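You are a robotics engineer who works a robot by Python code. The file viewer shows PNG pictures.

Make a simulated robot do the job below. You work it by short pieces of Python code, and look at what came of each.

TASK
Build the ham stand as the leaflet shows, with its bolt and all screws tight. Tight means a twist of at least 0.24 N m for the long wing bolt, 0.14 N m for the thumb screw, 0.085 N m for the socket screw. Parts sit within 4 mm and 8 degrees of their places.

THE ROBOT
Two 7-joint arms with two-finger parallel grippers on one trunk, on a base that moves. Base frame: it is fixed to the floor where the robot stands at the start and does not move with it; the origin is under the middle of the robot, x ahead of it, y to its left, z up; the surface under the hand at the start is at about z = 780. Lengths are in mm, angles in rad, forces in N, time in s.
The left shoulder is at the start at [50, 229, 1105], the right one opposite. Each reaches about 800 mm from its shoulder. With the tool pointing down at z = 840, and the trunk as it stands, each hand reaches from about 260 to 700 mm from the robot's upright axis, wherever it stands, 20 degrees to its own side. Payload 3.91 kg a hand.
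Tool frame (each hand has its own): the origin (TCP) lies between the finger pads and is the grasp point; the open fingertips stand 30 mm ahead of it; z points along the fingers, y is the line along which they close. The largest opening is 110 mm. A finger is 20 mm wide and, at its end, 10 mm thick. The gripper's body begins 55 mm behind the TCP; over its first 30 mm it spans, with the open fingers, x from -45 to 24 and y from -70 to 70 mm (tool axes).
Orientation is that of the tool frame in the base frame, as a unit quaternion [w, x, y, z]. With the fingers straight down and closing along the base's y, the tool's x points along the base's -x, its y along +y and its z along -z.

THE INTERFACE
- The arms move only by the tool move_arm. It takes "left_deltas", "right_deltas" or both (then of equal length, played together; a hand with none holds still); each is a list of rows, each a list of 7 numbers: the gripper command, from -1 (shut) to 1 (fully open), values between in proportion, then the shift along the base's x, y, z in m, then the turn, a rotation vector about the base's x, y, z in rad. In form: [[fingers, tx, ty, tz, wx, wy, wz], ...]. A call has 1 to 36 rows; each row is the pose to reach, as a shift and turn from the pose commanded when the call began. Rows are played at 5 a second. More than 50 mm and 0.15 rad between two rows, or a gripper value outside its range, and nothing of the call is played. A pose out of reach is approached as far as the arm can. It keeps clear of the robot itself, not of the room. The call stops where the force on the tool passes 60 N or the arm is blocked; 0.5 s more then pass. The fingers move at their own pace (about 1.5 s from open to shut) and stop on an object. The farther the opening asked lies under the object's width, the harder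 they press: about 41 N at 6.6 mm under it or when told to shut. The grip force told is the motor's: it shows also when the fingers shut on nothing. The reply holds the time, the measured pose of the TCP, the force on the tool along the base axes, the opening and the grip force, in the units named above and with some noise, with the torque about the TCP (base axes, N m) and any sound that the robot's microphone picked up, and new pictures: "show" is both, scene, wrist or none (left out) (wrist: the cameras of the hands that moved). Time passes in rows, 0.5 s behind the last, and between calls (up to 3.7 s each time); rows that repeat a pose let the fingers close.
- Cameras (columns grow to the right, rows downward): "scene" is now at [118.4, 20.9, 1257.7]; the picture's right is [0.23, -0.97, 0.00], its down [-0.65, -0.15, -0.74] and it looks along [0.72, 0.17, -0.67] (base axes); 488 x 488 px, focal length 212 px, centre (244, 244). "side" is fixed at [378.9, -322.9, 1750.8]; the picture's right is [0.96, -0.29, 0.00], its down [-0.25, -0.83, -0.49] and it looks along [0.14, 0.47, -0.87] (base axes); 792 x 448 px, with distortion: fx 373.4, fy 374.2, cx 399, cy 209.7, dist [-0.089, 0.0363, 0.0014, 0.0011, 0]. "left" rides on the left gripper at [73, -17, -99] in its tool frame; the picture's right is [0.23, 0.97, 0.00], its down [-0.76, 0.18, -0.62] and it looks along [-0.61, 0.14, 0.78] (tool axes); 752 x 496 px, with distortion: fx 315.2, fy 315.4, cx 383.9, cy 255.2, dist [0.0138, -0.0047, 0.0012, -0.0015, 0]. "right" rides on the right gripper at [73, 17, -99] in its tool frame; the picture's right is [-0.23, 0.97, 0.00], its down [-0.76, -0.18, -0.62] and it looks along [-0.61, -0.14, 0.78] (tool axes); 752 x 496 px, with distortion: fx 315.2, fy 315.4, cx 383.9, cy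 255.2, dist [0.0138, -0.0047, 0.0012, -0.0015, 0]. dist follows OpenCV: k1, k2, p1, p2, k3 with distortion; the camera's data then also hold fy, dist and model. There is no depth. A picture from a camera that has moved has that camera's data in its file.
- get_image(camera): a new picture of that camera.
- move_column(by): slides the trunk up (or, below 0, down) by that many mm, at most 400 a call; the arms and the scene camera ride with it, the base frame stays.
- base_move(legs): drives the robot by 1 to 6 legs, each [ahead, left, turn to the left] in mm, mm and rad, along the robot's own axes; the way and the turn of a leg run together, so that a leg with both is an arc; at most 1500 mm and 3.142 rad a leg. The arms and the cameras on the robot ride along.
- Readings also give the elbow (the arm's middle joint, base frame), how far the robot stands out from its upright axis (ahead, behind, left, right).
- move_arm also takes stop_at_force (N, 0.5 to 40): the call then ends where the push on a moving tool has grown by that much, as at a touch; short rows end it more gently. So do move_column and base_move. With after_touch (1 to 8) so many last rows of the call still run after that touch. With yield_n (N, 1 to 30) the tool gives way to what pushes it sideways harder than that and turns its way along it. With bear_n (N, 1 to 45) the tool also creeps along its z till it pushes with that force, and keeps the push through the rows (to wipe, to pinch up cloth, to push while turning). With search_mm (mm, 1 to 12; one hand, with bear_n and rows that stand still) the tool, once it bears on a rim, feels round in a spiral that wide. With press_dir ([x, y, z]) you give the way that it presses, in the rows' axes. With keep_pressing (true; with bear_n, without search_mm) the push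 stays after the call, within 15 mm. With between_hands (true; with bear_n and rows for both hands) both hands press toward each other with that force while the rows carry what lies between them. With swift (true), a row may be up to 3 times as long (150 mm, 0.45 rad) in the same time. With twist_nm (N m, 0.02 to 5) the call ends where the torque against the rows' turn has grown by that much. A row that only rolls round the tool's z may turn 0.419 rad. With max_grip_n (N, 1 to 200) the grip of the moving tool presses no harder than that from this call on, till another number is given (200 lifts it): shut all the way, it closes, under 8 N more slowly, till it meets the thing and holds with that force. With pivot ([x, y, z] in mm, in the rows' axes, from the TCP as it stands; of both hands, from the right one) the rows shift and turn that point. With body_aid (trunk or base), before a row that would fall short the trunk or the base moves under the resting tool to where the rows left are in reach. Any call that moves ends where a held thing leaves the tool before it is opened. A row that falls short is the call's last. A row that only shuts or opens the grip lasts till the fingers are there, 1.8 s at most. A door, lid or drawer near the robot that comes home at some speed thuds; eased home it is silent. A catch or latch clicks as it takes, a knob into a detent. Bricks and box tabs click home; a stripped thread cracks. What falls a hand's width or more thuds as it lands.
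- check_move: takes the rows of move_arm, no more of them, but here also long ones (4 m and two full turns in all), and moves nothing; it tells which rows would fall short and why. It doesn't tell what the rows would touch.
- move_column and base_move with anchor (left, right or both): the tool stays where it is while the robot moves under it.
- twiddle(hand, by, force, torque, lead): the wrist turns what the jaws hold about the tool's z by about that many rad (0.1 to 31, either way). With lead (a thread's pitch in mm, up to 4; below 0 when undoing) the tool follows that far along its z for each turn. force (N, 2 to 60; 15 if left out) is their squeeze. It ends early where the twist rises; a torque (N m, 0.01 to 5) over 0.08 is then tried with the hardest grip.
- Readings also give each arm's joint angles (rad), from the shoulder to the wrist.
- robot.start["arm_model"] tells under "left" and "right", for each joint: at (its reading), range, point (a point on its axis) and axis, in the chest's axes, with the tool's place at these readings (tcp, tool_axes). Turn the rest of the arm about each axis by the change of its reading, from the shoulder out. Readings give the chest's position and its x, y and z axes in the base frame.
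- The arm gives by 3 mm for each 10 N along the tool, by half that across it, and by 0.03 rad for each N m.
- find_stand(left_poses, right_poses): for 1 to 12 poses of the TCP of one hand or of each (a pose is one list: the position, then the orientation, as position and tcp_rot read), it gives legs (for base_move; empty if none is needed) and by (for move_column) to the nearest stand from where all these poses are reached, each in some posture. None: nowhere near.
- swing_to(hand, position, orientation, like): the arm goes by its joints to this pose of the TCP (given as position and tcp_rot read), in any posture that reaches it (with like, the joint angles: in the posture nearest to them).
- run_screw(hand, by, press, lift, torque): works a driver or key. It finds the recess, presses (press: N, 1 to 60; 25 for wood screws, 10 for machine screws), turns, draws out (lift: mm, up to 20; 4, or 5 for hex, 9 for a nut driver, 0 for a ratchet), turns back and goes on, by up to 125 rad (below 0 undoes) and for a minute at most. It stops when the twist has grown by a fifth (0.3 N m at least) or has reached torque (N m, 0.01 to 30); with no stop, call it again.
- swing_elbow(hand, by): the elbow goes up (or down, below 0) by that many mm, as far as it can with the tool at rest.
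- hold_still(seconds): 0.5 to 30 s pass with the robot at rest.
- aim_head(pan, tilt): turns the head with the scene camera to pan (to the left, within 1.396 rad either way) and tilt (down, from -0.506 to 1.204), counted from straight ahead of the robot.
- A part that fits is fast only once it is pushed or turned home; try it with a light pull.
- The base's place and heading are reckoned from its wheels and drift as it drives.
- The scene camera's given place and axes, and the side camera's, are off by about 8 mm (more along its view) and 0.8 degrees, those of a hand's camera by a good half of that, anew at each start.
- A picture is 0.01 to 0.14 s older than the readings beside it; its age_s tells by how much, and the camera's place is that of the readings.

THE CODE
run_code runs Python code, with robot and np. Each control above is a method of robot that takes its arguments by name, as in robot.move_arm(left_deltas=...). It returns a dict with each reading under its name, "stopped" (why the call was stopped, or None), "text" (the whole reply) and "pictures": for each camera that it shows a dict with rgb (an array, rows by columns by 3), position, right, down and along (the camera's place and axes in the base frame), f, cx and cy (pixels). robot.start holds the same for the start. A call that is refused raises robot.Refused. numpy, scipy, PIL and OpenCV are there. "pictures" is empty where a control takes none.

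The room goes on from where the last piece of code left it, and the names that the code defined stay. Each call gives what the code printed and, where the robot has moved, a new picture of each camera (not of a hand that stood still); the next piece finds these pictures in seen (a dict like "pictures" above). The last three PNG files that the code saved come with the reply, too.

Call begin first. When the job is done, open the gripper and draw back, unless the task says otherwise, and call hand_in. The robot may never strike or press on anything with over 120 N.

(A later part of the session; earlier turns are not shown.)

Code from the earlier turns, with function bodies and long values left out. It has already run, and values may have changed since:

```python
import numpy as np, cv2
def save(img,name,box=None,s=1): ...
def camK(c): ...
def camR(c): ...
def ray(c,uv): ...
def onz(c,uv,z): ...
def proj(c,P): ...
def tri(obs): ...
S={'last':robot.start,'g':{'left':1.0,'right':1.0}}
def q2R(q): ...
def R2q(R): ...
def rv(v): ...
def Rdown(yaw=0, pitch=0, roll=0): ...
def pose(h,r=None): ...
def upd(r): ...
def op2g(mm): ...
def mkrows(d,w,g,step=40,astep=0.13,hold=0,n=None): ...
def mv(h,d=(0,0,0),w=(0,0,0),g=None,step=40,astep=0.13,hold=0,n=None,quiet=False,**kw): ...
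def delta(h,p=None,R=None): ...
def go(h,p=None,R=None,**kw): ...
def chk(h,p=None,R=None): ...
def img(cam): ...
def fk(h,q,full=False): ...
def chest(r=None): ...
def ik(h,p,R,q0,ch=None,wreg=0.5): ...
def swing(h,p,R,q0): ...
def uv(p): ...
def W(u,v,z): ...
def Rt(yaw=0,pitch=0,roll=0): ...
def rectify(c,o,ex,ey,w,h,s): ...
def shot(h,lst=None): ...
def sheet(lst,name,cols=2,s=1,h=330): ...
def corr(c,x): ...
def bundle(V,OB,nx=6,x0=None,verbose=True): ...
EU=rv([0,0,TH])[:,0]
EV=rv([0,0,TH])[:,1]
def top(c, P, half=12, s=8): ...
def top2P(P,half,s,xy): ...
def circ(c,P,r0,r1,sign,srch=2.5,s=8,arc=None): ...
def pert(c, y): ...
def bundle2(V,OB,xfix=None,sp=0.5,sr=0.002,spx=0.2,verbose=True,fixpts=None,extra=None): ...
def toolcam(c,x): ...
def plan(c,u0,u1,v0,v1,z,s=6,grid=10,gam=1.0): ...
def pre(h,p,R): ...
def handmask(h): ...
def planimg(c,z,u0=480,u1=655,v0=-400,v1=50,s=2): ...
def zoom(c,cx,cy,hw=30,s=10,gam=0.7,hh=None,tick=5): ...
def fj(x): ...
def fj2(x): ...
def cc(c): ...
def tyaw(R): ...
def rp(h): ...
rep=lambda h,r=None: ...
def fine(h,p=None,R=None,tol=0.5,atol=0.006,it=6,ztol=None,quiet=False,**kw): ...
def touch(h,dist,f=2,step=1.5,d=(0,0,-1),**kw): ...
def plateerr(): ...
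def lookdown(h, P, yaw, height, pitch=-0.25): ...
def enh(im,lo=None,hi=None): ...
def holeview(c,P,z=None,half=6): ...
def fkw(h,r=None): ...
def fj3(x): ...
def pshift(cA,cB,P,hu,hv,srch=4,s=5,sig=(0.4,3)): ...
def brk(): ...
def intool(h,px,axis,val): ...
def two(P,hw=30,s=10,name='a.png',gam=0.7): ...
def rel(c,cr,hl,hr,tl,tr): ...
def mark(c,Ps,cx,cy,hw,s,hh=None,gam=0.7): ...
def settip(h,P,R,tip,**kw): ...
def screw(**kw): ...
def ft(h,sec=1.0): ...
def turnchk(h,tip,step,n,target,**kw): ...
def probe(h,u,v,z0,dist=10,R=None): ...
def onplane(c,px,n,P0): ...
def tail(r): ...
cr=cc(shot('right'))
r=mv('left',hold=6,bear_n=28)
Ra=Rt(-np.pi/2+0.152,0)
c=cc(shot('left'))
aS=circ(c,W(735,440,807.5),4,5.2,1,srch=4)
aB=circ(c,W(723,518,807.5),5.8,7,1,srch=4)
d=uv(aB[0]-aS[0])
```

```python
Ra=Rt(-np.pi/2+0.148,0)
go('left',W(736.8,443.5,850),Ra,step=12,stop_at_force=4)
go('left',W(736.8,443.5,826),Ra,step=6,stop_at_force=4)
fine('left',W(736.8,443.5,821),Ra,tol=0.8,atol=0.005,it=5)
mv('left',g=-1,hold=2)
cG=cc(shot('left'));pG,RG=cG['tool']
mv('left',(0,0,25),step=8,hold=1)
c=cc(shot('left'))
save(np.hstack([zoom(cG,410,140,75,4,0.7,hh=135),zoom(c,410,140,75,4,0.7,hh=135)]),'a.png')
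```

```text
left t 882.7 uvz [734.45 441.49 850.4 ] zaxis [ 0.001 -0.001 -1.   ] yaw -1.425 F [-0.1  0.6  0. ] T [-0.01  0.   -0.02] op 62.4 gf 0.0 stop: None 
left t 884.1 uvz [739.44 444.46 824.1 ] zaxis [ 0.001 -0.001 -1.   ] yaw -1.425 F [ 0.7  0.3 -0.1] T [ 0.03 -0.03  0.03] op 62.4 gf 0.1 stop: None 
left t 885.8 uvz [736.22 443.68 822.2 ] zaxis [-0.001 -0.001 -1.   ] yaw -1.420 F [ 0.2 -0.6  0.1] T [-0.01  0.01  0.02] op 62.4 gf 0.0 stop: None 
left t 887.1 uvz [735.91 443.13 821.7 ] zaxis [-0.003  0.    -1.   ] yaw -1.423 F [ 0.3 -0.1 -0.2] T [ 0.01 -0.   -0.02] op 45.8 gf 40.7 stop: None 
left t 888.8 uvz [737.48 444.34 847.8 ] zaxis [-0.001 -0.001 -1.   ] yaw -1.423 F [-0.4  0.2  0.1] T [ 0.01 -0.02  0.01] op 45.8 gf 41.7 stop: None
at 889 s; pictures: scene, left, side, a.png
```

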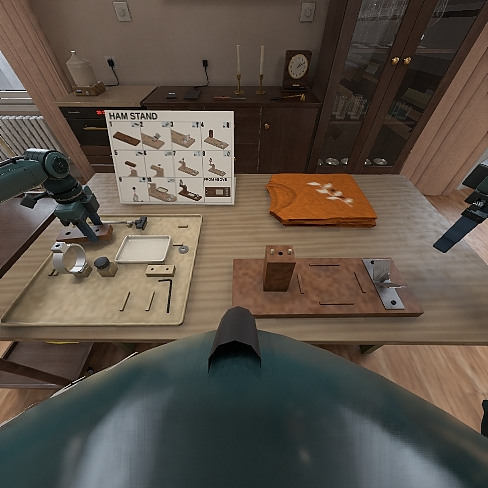

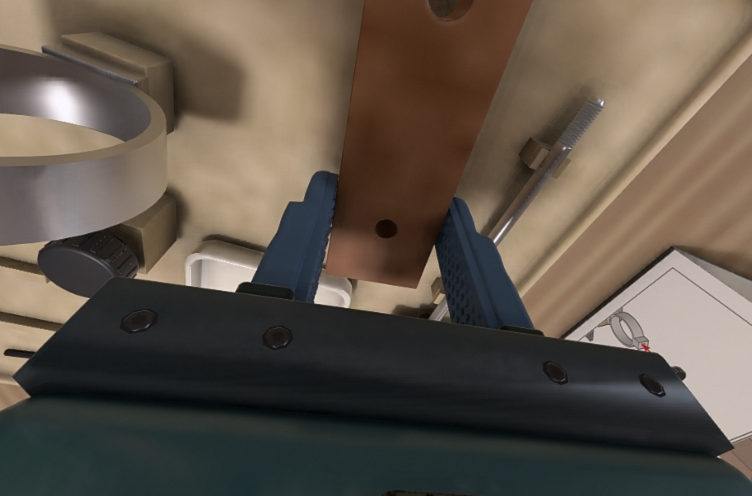

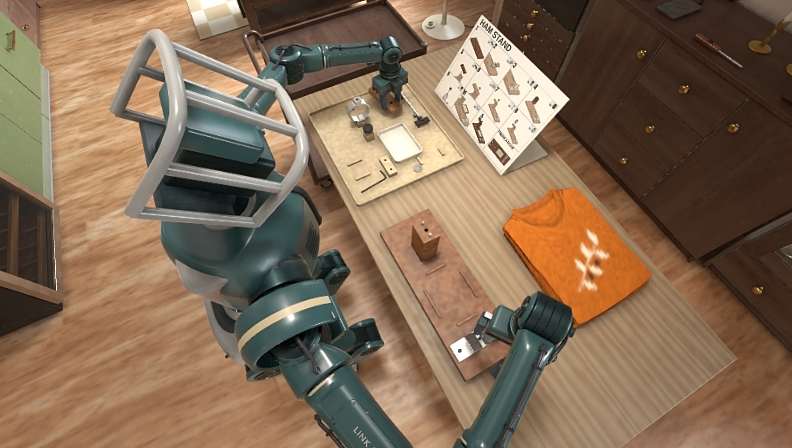

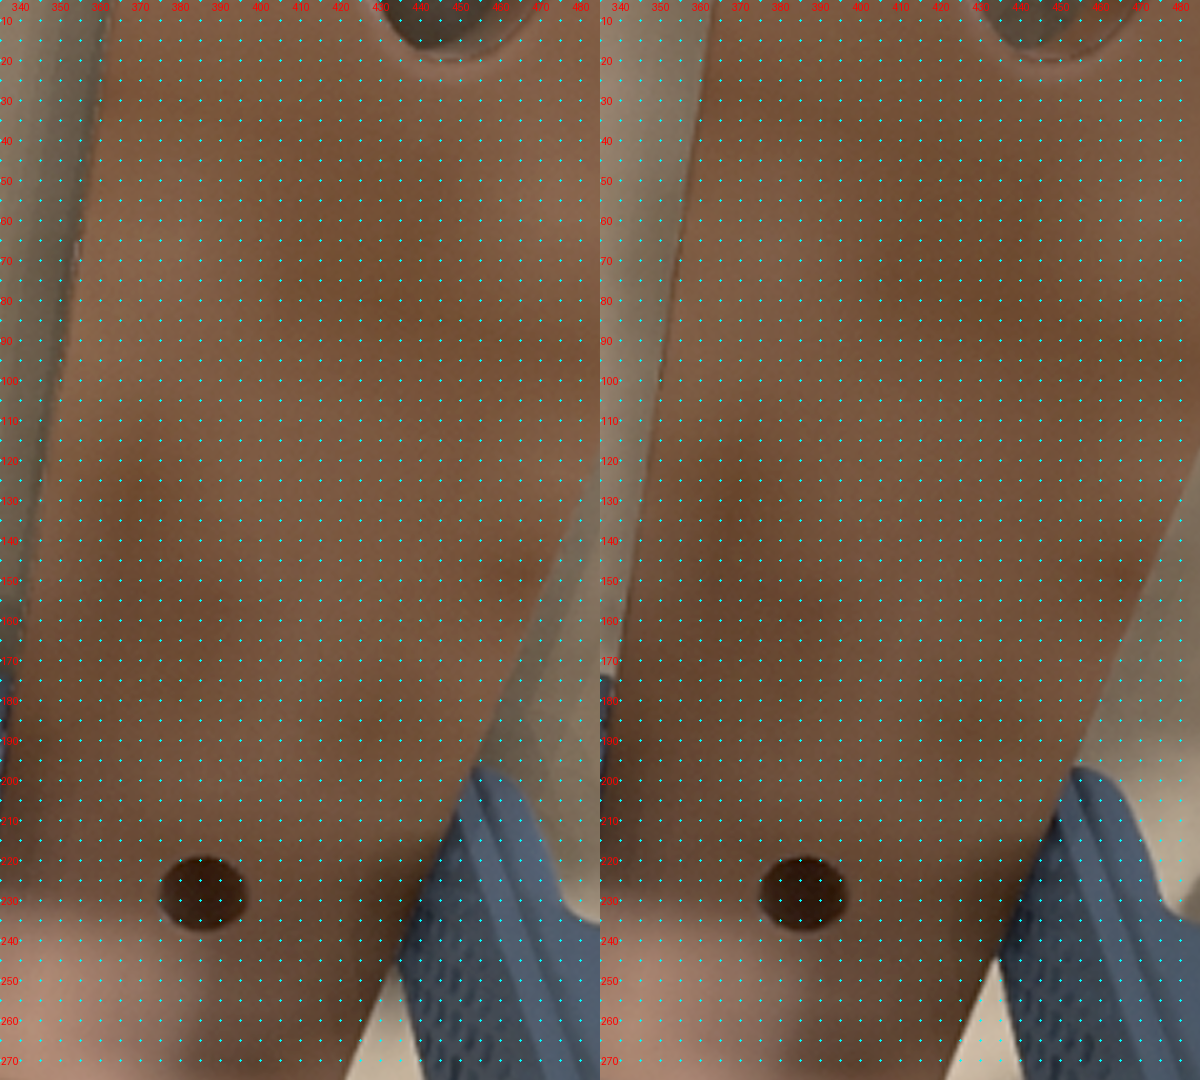

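```python
for z in(14,16,18):
    L_=[intool('left',p,2,z) for p in[(362,10),(340,165)]];R_=[intool('left',p,2,z) for p in[(485,120),(434,245)]]
    print(z,L_,R_,intool('left',(385.8,228.2),2,z))
go('left',W(735,440,1000),None,step=25)
Ra=Rt(-np.pi/2-0.019,0)
go('left',W(600,50,1030),Ra,step=35)
fine('left',W(568,-62,992),Ra,tol=1,it=4,step=20);print(S['last']['left_joint angles'])
go('right',W(560,-260,1000),Rt(np.pi/2,0.5))
go('right',W(560,-185,985),Rt(np.pi/2,0.6),step=20);print(S['last']['right_joint angles'],uv(S['last']['right_elbow']))
c=cc(shot('left'));cr=cc(shot('right'))
save(zoom(cr,*proj(cr,W(566,-90,940)),60,10,0.7,hh=45),'b.png')
```

```text
14 [array([ 67.905, -22.962,  14.   ]), array([ 22.257, -23.228,  14.   ])] [array([48.171, 22.241, 14.   ]), array([-5.303, 21.72 , 14.   ])] [-1.158 -0.869 14.   ]
16 [array([ 67.861, -23.049,  16.   ]), array([ 21.39 , -23.321,  16.   ])] [array([47.771, 22.969, 16.   ]), array([-6.668, 22.438, 16.   ])] [-2.448 -0.558 16.   ]
18 [array([ 67.816, -23.137,  18.   ]), array([ 20.522, -23.413,  18.   ])] [array([47.371, 23.697, 18.   ]), array([-8.033, 23.157, 18.   ])] [-3.738 -0.247 18.   ]
left t 891.2 uvz [735.87 438.44 999.7 ] zaxis [-0.003  0.    -1.   ] yaw -1.423 F [-0.2 -0.2 -0.9] T [-0.01 -0.02 -0.03] op 45.8 gf 40.8 stop: None 
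left t 894.1 uvz [ 597.92   50.83 1029.2 ] zaxis [ 0.     0.003 -1.   ] yaw -1.588 F [ 0.2 -0.5 -0.4] T [-0.04  0.02  0.01] op 45.8 gf 41.0 stop: None 
left t 896.1 uvz [567.77 -62.14 992.4 ] zaxis [-0.002 -0.004 -1.   ] yaw -1.589 F [ 0.5 -0.3 -1.3] T [-0.03 -0.01  0.05] op 45.8 gf 40.9 stop: None 
[1.539, 0.03, -1.365, 1.571, 1.538, -1.772, -0.04]
right t 898.3 uvz [ 561.74 -261.   1000.7 ] zaxis [-0.002  0.477 -0.879] yaw 1.573 F [-1.3  0.7 -0.1] T [ 0.    0.02 -0.05] op 110.0 gf 0.2 stop: None 
right t 899.6 uvz [ 559.59 -185.06  986.  ] zaxis [ 0.     0.562 -0.827] yaw 1.568 F [-0.4  0.4  0.2] T [-0.04 -0.03  0.02] op 110.0 gf 0.1 stop: None 
[1.374, 1.225, -1.292, 2.08, 1.969, -1.246, -0.78] [ 343.89 -497.13 1111.1 ]
at 901 s; pictures: scene, right, left, side, b.png
```

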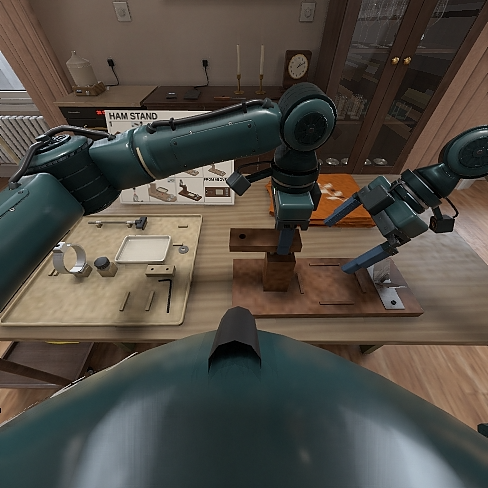

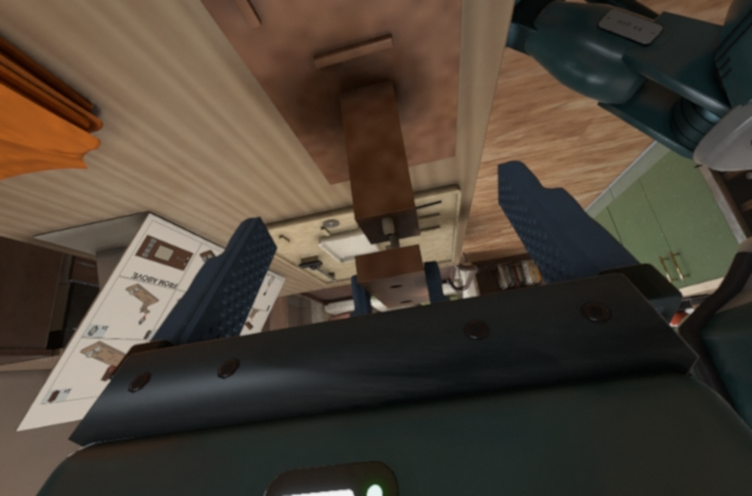

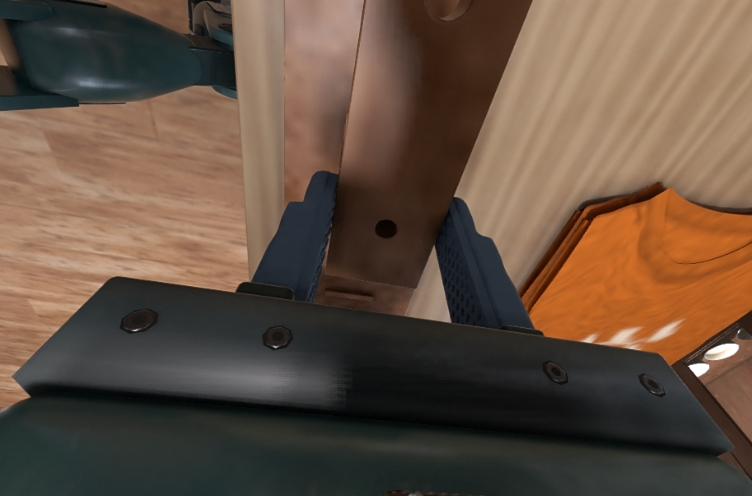

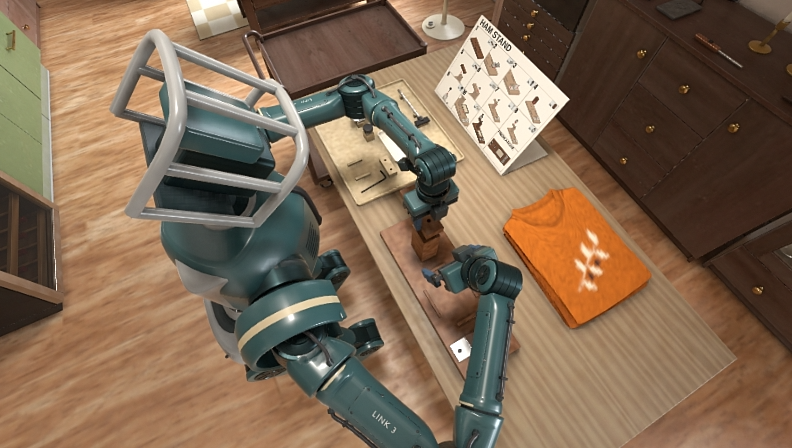

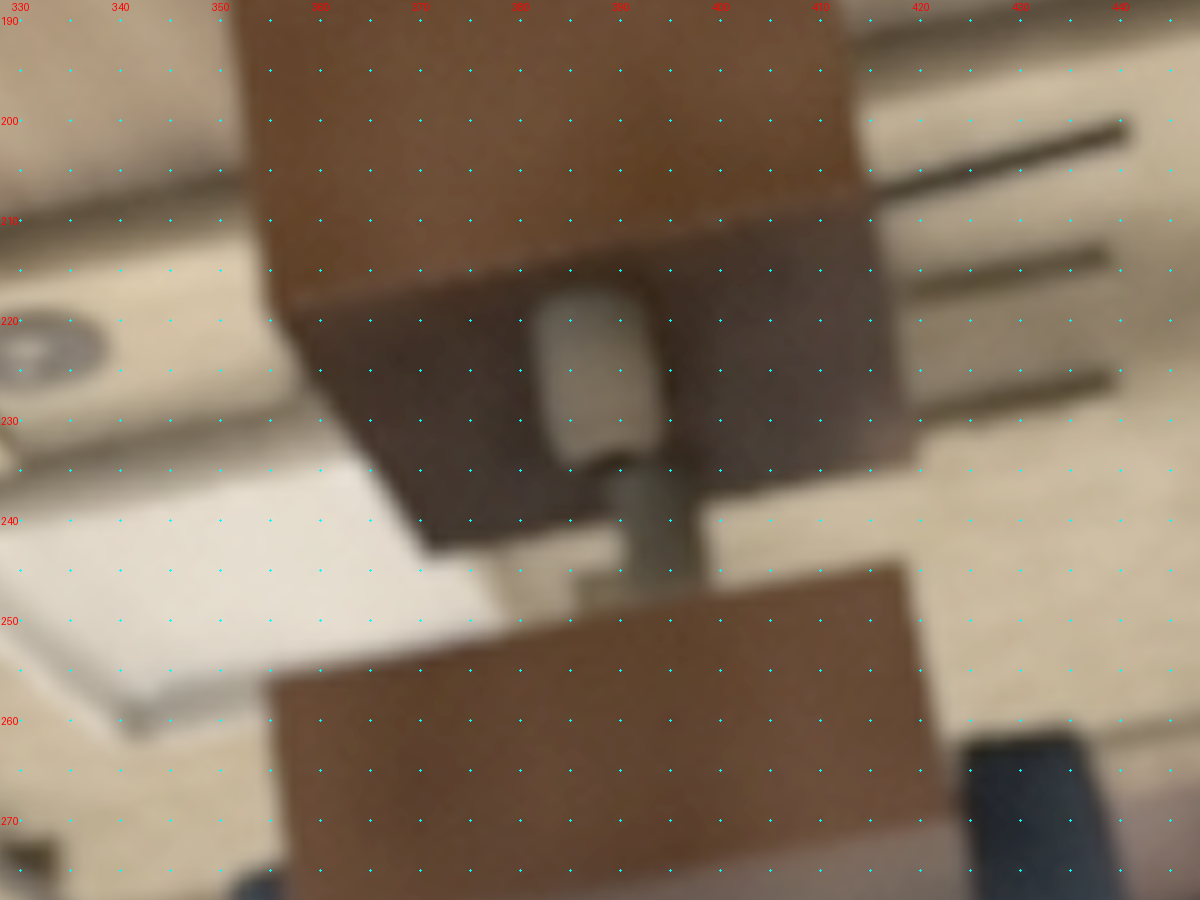

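```python
a=[uv(onplane(cr,px,EV,W(0,-95.5,0))) for px in[(355,219),(415.3,207)]];b=[uv(onplane(cr,px,EV,W(0,-95.4,0))) for px in[(354.5,256.3),(418.3,244)]]
print(a,b,np.mean(b,0)-np.mean(a,0))
du=(np.mean(a,0)-np.mean(b,0))[0]
p,R=pose('left');tp=uv(p);Ra=Rt(-np.pi/2-0.011,0)
fine('left',W(tp[0]+du,-64.4,979),Ra,tol=0.5,it=6,step=8)
cr=cc(shot('right'));save(zoom(cr,*proj(cr,W(566,-90,935)),60,10,0.7,hh=35),'a.png')
touch('left',20,4,0.8)
cr=cc(shot('right'));save(zoom(cr,*proj(cr,W(566,-90,935)),60,10,0.7,hh=35),'b.png')
```

```text
[array([588.236, -95.5  , 926.058]), array([542.991, -95.5  , 926.486])] [array([591.818, -95.4  , 954.648]), array([545.614, -95.4  , 954.595])] [ 3.103  0.1   28.349]
left t 904.1 uvz [564.53 -63.52 978.5 ] zaxis [-0.003 -0.003 -1.   ] yaw -1.581 F [-0.2 -0.1 -0.9] T [-0.03 -0.03 -0.01] op 45.8 gf 40.9 stop: None 
left t 906.5 uvz [564.79 -63.27 977.1 ] zaxis [-0.003 -0.003 -1.   ] yaw -1.581 F [ 0.2 -0.4 -0.7] T [-0.01 -0.01 -0.03] op 45.8 gf 40.2 stop: stopped in row 7 (left hand): the force on the tool changed by as much as was asked; the commanded pose now lies on the row's line, as far along as the tool got
at 907 s; pictures: scene, left, side, a.png, b.png
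```

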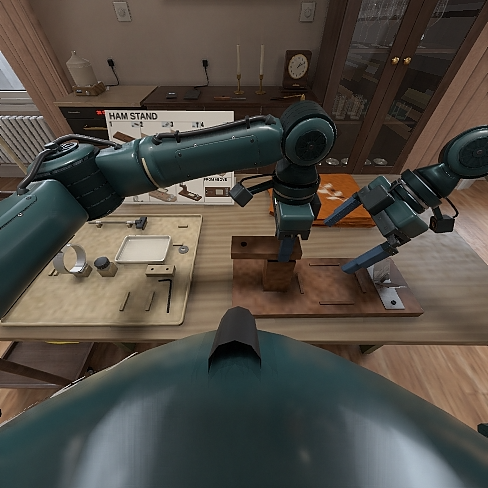

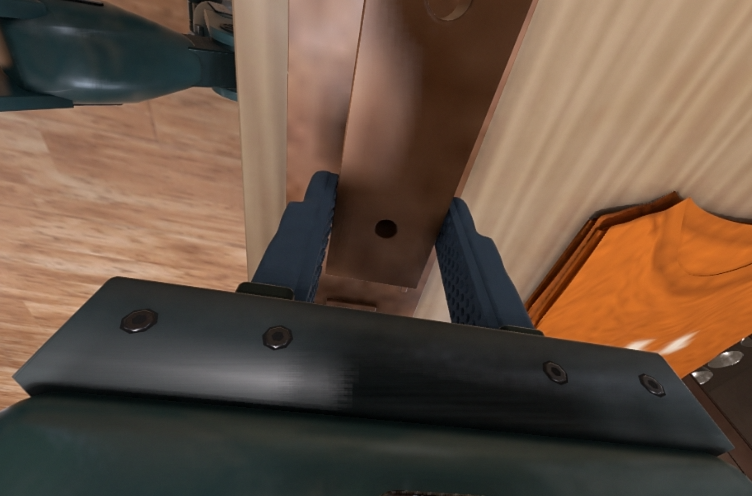

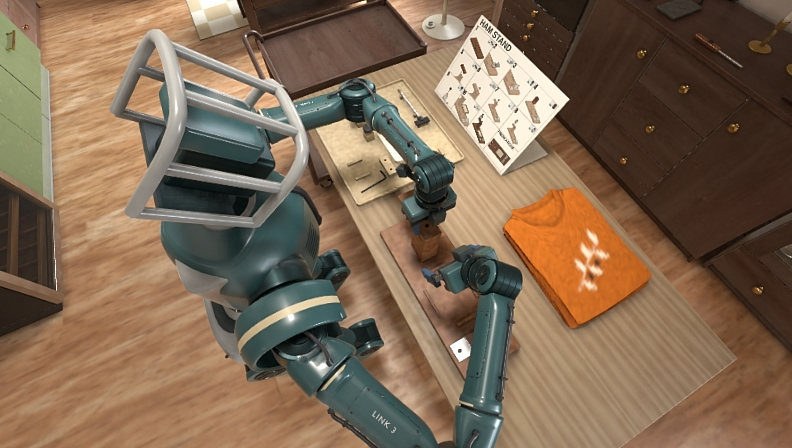

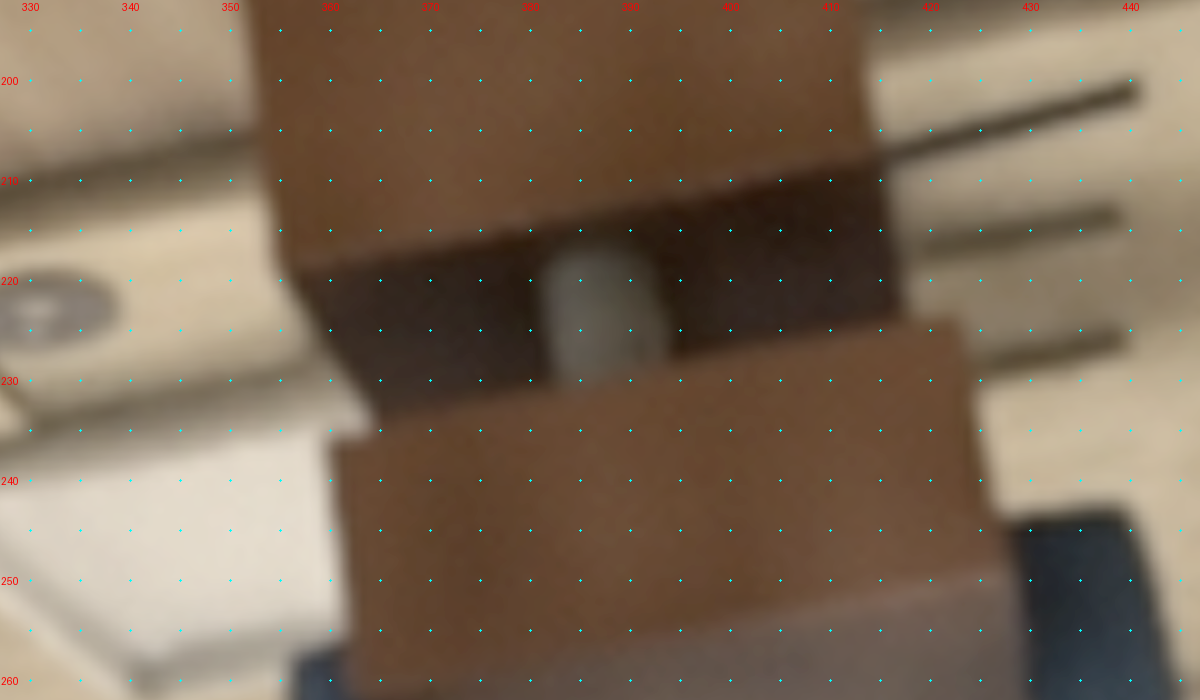

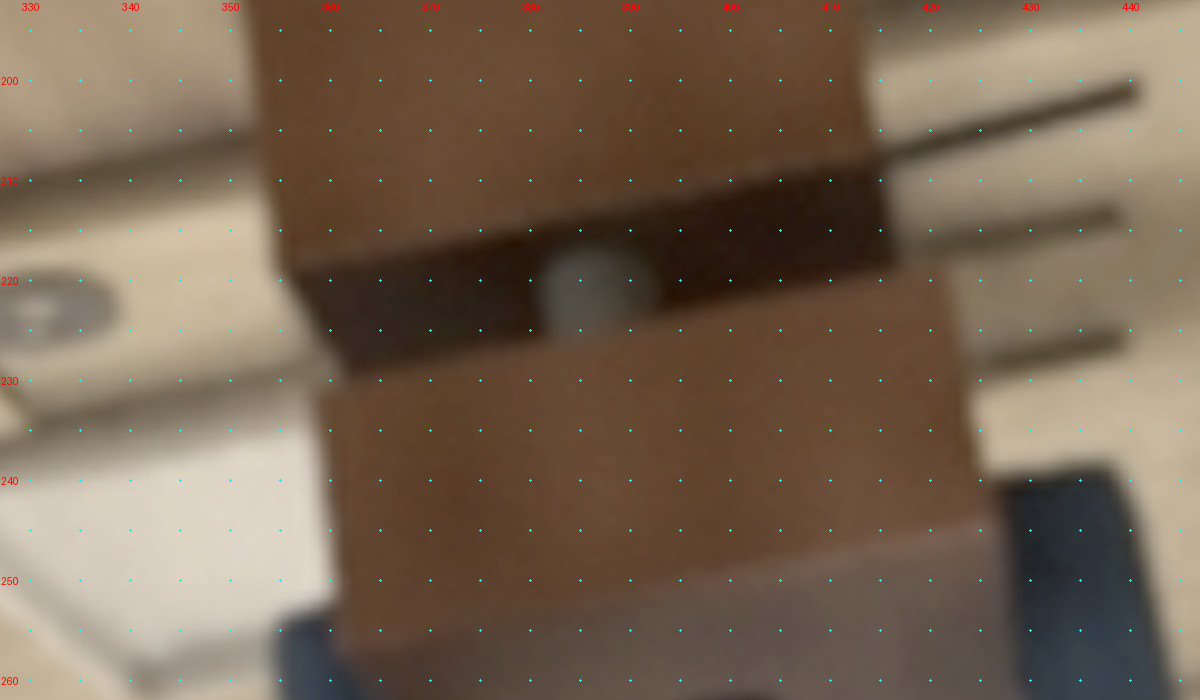

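```python
def armerr(p1,p2,v=-97):
    b=[uv(onplane(cr,px,EV,W(0,v,0))) for px in(p1,p2)];e=np.mean(b,0)-np.mean(a,0);print(e,'width',b[0][0]-b[1][0]);return e
e=armerr((358.8,231.7),(421.5,218.3))
mv('left',W(-e[0]*0.6,-0.5,3),hold=2)
cr=cc(shot('right'));save(zoom(cr,*proj(cr,W(566,-90,935)),60,10,0.7,hh=35),'b.png')
```

```text
[-2.521 -1.5   10.855] width 46.052389020958344
left t 907.6 uvz [564.79 -64.29 979.5 ] zaxis [-0.003 -0.003 -1.   ] yaw -1.581 F [ 0.6  0.8 -0.9] T [-0.01  0.01  0.02] op 45.8 gf 41.1 stop: None
at 908 s; pictures: scene, side, b.png
```

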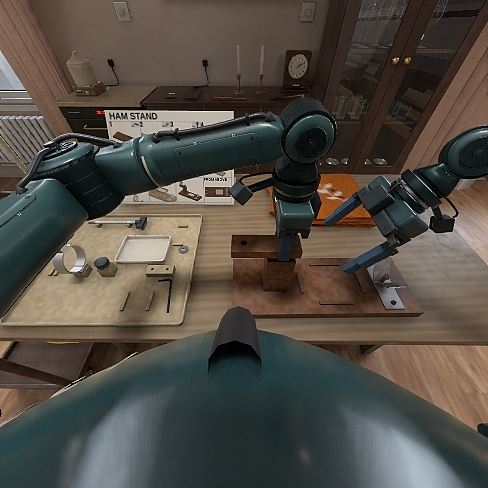

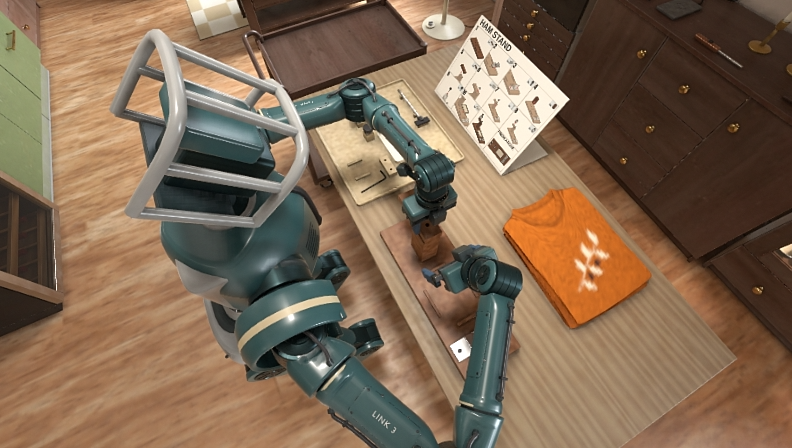

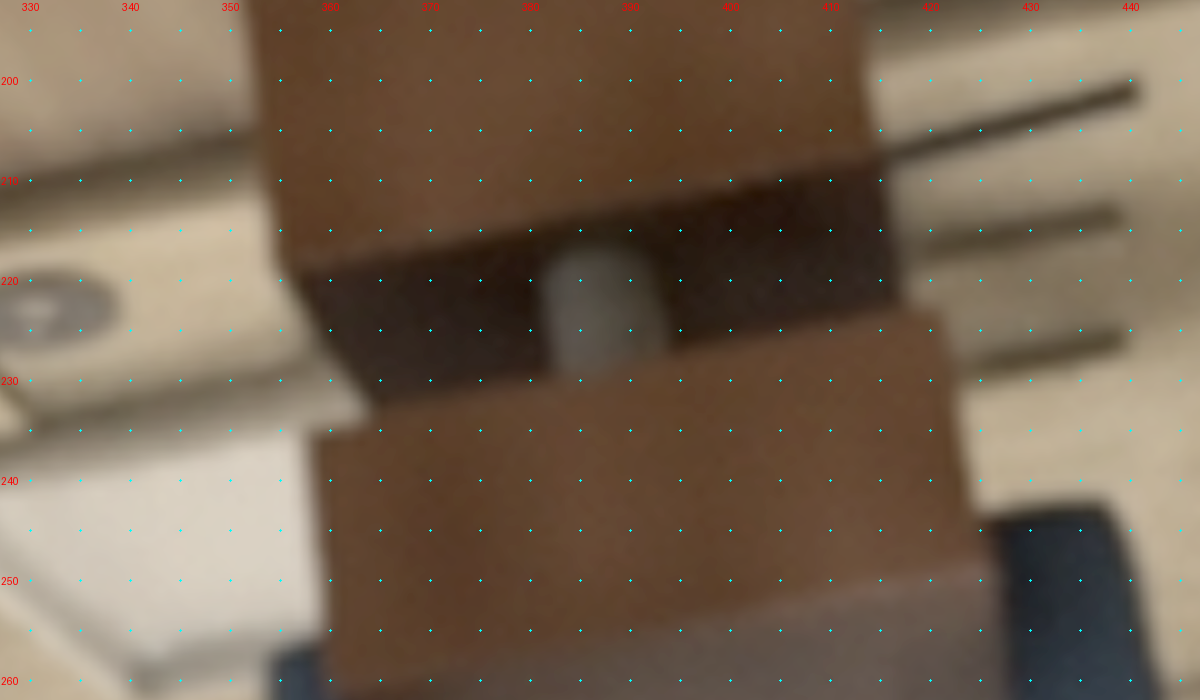

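```python
import inspect
print(rp('left'),rp('right'))
cr=cc(shot('right')) if False else None
```

```text
left t 908.1 uvz [564.77 -64.39 979.5 ] zaxis [-0.003 -0.003 -1.   ] yaw -1.581 F [-0.4 -0.3 -1.2] T [-0.08  0.02 -0.04] op 45.8 gf 41.0 stop: None 
right t 908.1 uvz [ 560.84 -184.91  985.2 ] zaxis [ 0.003  0.562 -0.827] yaw 1.568 F [1.3 0.3 0.3] T [ 0.    0.   -0.02] op 110.0 gf 0.0 stop: None 
None None
at 908 s; pictures: none, as the robot has not moved
```

```python
cr=shot('right'); c=shot('left')
print(type(cr), cr.keys() if isinstance(cr,dict) else None)
save(cr['rgb'],'r.png')
save(zoom(cr,390,225,hw=70,s=6),'a.png')
save(c['rgb'],'l.png')
print(a)
```

```text
<class 'dict'> dict_keys(['position', 'right', 'down', 'along', 'f', 'cx', 'cy', 'fy', 'dist', 'model', 'age_s', 'rgb', 'tool', 'h'])
[array([588.236, -95.5  , 926.058]), array([542.991, -95.5  , 926.486])]
at 909 s; pictures: scene, side, r.png, a.png, l.png
```

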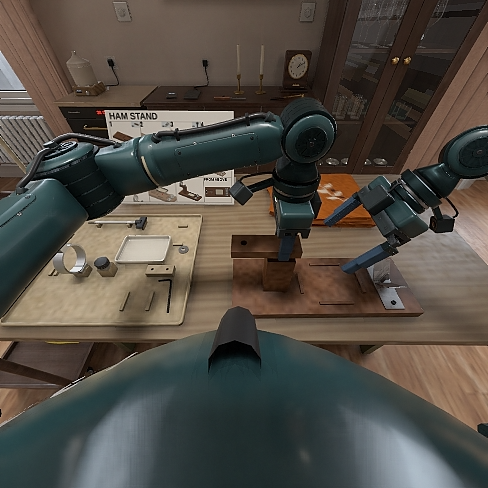

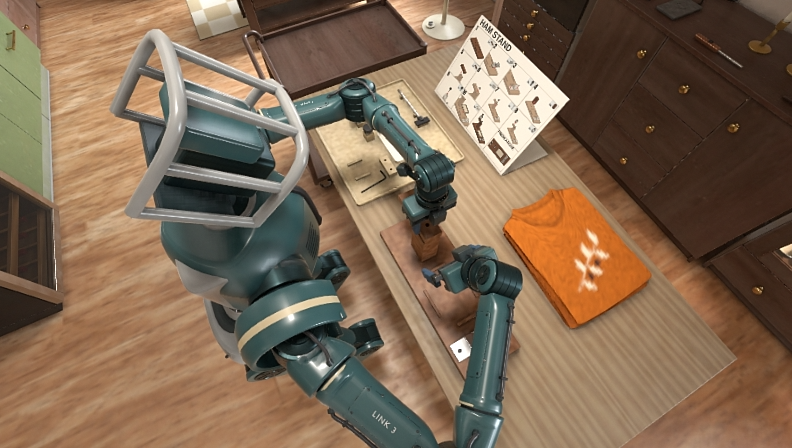

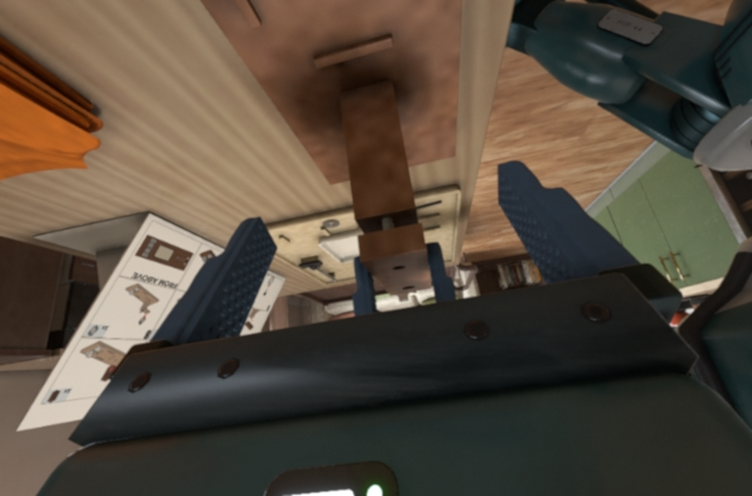

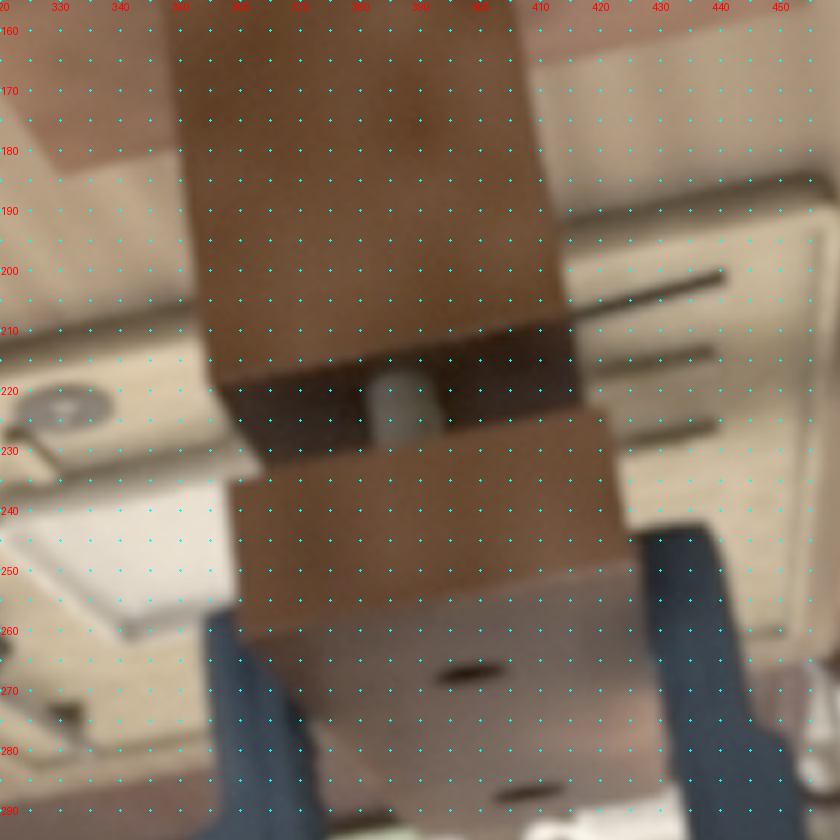

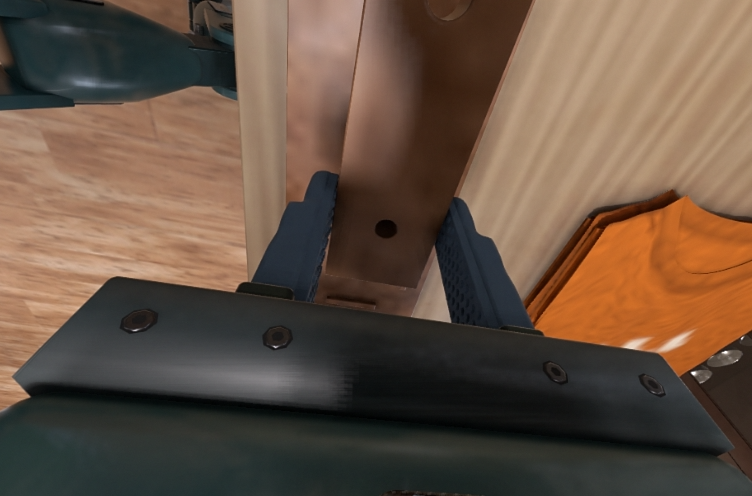

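```python
print(armerr((357.5,235.7),(420.7,222.7)))
r=mv('left',d=EU*0.7+np.array([0,0,-1.0]))
r=touch('left',14,f=3,step=1.5)
cr=shot('right')
save(zoom(cr,390,225,hw=70,s=6),'a.png')
```

```text
[ 2.266 -1.5   14.009] width 45.653493053314605
[ 2.266 -1.5   14.009]
left t 909.8 uvz [566.73 -64.27 977.9 ] zaxis [-0.003 -0.003 -1.   ] yaw -1.581 F [ 0.1 -0.3 -1.4] T [-0.01 -0.03 -0.02] op 45.8 gf 41.0 stop: None 
left t 911.1 uvz [565.61 -65.27 975.6 ] zaxis [-0.003 -0.003 -1.   ] yaw -1.581 F [ 0.2 -0.4 -0.3] T [0.03 0.03 0.02] op 45.8 gf 40.7 stop: stopped in row 4 (left hand): the force on the tool changed by as much as was asked; the commanded pose now lies on the row's line, as far along as the tool got
at 912 s; pictures: scene, side, a.png
```

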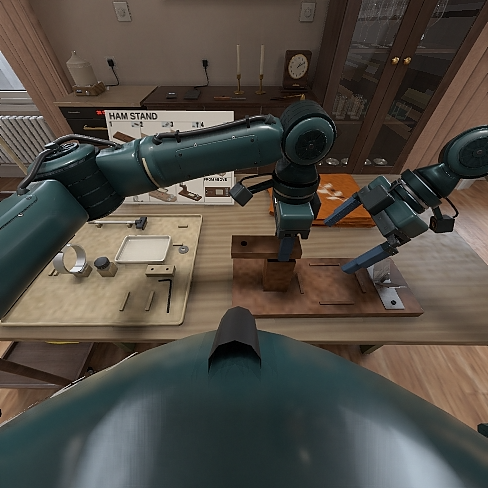

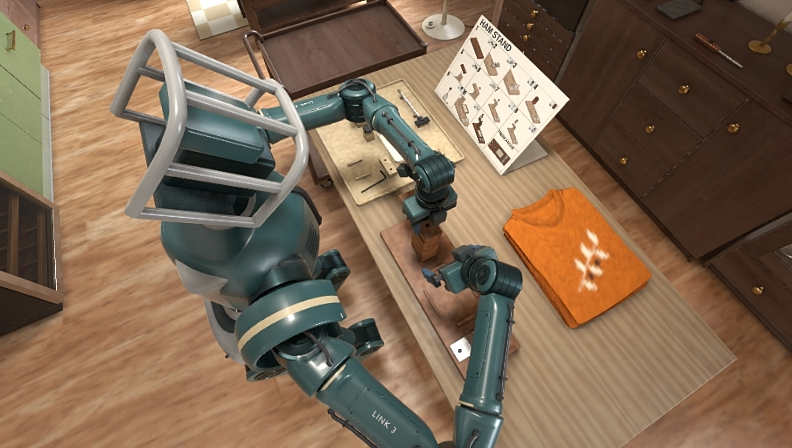

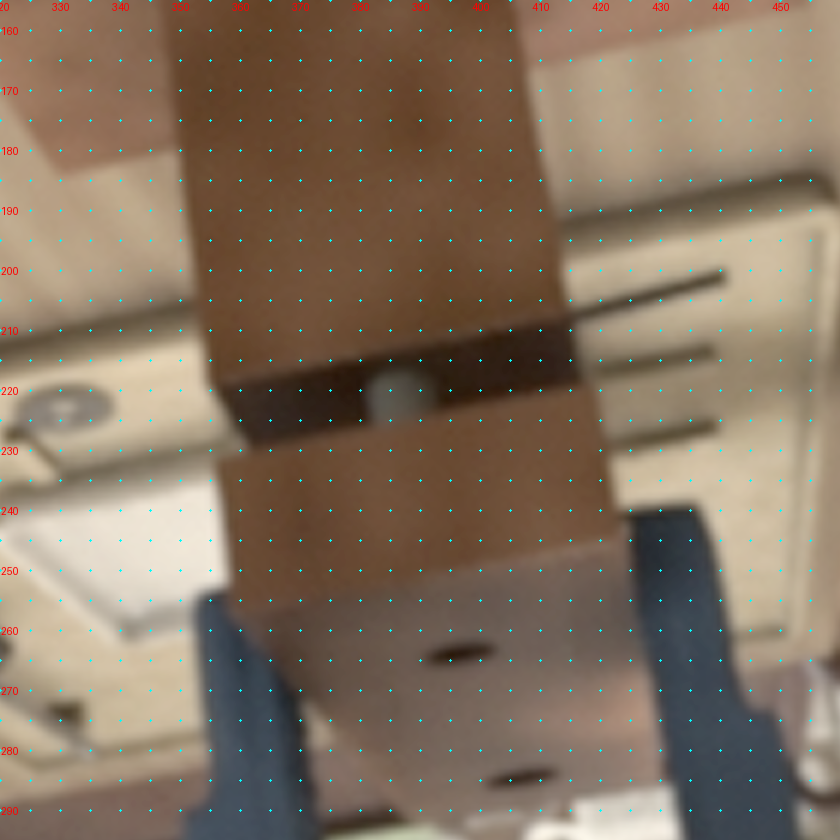

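```python
c0=shot('right'); cr=cc(c0)
print(uv(c0['position']),uv(cr['position']))
for p in [(355.5,219),(415.5,207)]:
    print(uv(onplane(cr,p,EV,W(0,-95.5,0))))
print(armerr((356.3,231.5),(419.5,218.5)))
```

```text
[ 542.655 -301.315 1024.9  ] [ 540.182 -304.008 1026.352]
[587.768 -95.5   926.25 ]
[542.763 -95.5   926.621]
[-0.92 -1.5  10.52] width 46.4722661512435
[-0.92 -1.5  10.52]
at 912 s; pictures: scene, side
```

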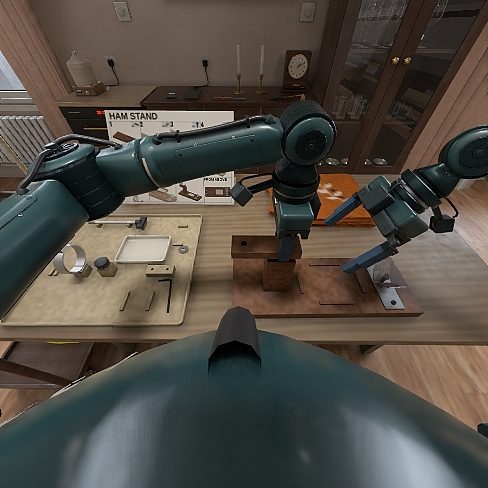

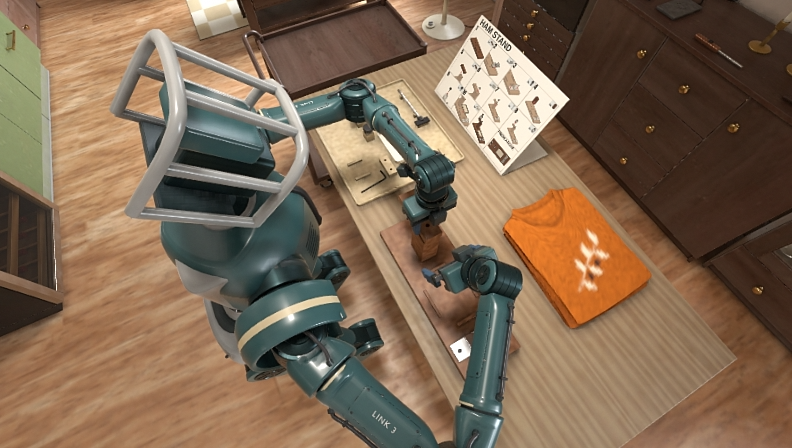

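```python
r=mv('left',hold=5,bear_n=15,search_mm=3)
print(tail(r))
cr=cc(shot('right'))
save(zoom(cr,390,225,hw=70,s=6),'a.png')
```

```text
left t 918.5 uvz [569.7  -61.71 964.6 ] zaxis [-0.007 -0.001 -1.   ] yaw -1.584 F [-1.1  1.   1.1] T [ 0.    0.05 -0.01] op 45.8 gf 40.6 stop: stopped in row 6 (left hand): it sank and bears again, or is held from two sides; the commanded pose is now the measured one 
head pan, tilt: [-0.002, 0.85]
stopped in row 6 (left hand): it sank and bears again, or is held from two sides; the commanded pose is now the measured one
None
at 919 s; pictures: scene, left, side, a.png
```

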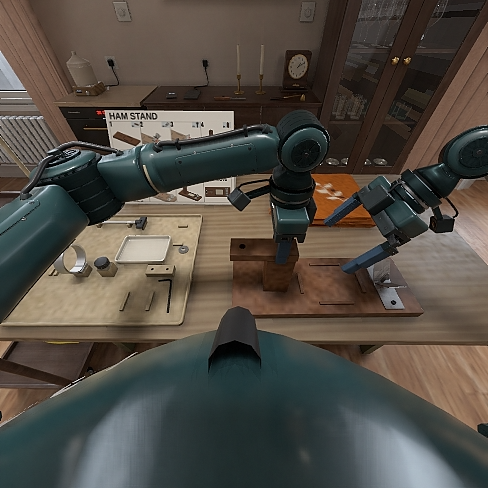

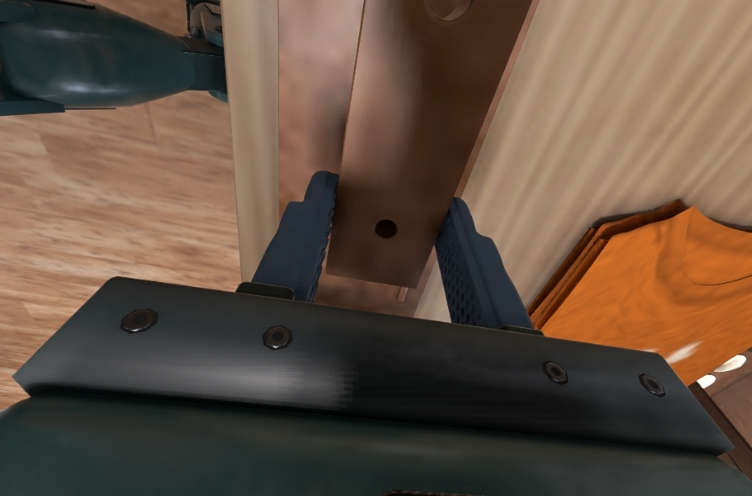

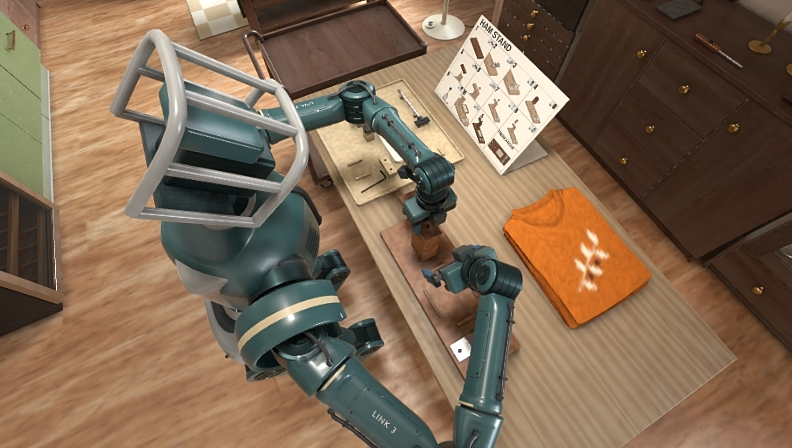

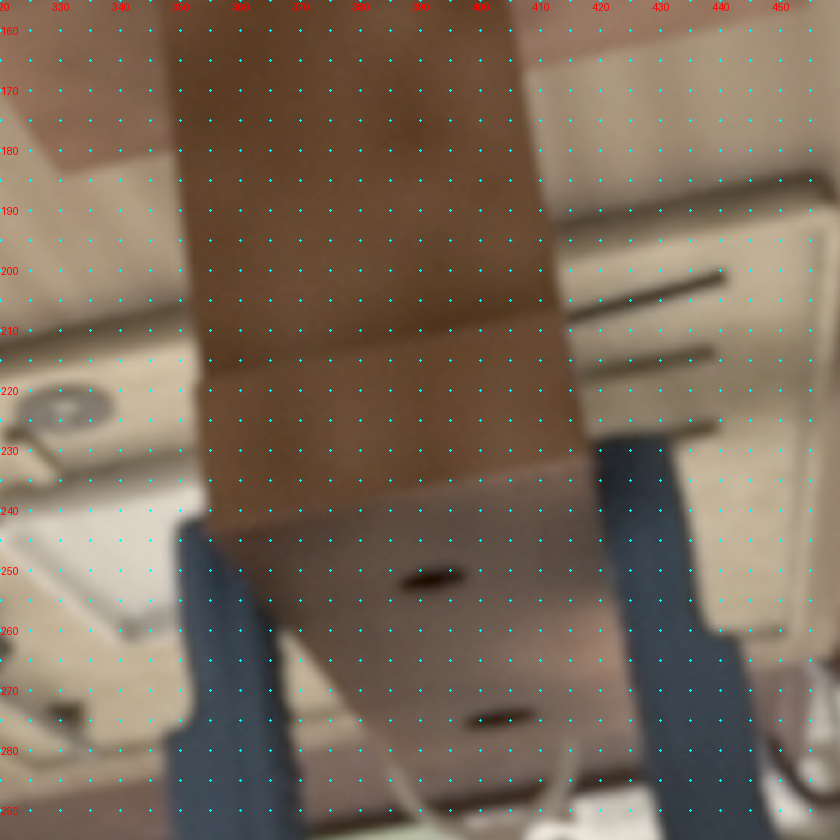

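```python
r=mv('left',hold=6,bear_n=28)
r=mv('left',g=op2g(62),hold=4)
r=mv('left',d=(0,0,60))
cr=cc(shot('right'))
save(zoom(cr,390,225,hw=70,s=6),'a.png')
```

```text
left t 920.5 uvz [566.71 -62.33 963.2 ] zaxis [-0.003 -0.003 -1.   ] yaw -1.581 F [-3.3  3.8 27.5] T [0.15 0.15 0.01] op 45.8 gf 41.2 stop: None 
left t 922.7 uvz [566.99 -60.96 964.9 ] zaxis [-0.007 -0.001 -1.   ] yaw -1.584 F [-0.8 -0.1 -0.4] T [-0.   -0.01 -0.04] op 62.0 gf 0.2 stop: None 
left t 923.6 uvz [ 566.93  -63.29 1012.9 ] zaxis [-0.007 -0.001 -1.   ] yaw -1.584 F [-0.8  0.1  0. ] T [-0.02 -0.02  0.03] op 62.0 gf 0.1 stop: None
at 924 s; pictures: scene, left, side, a.png
```

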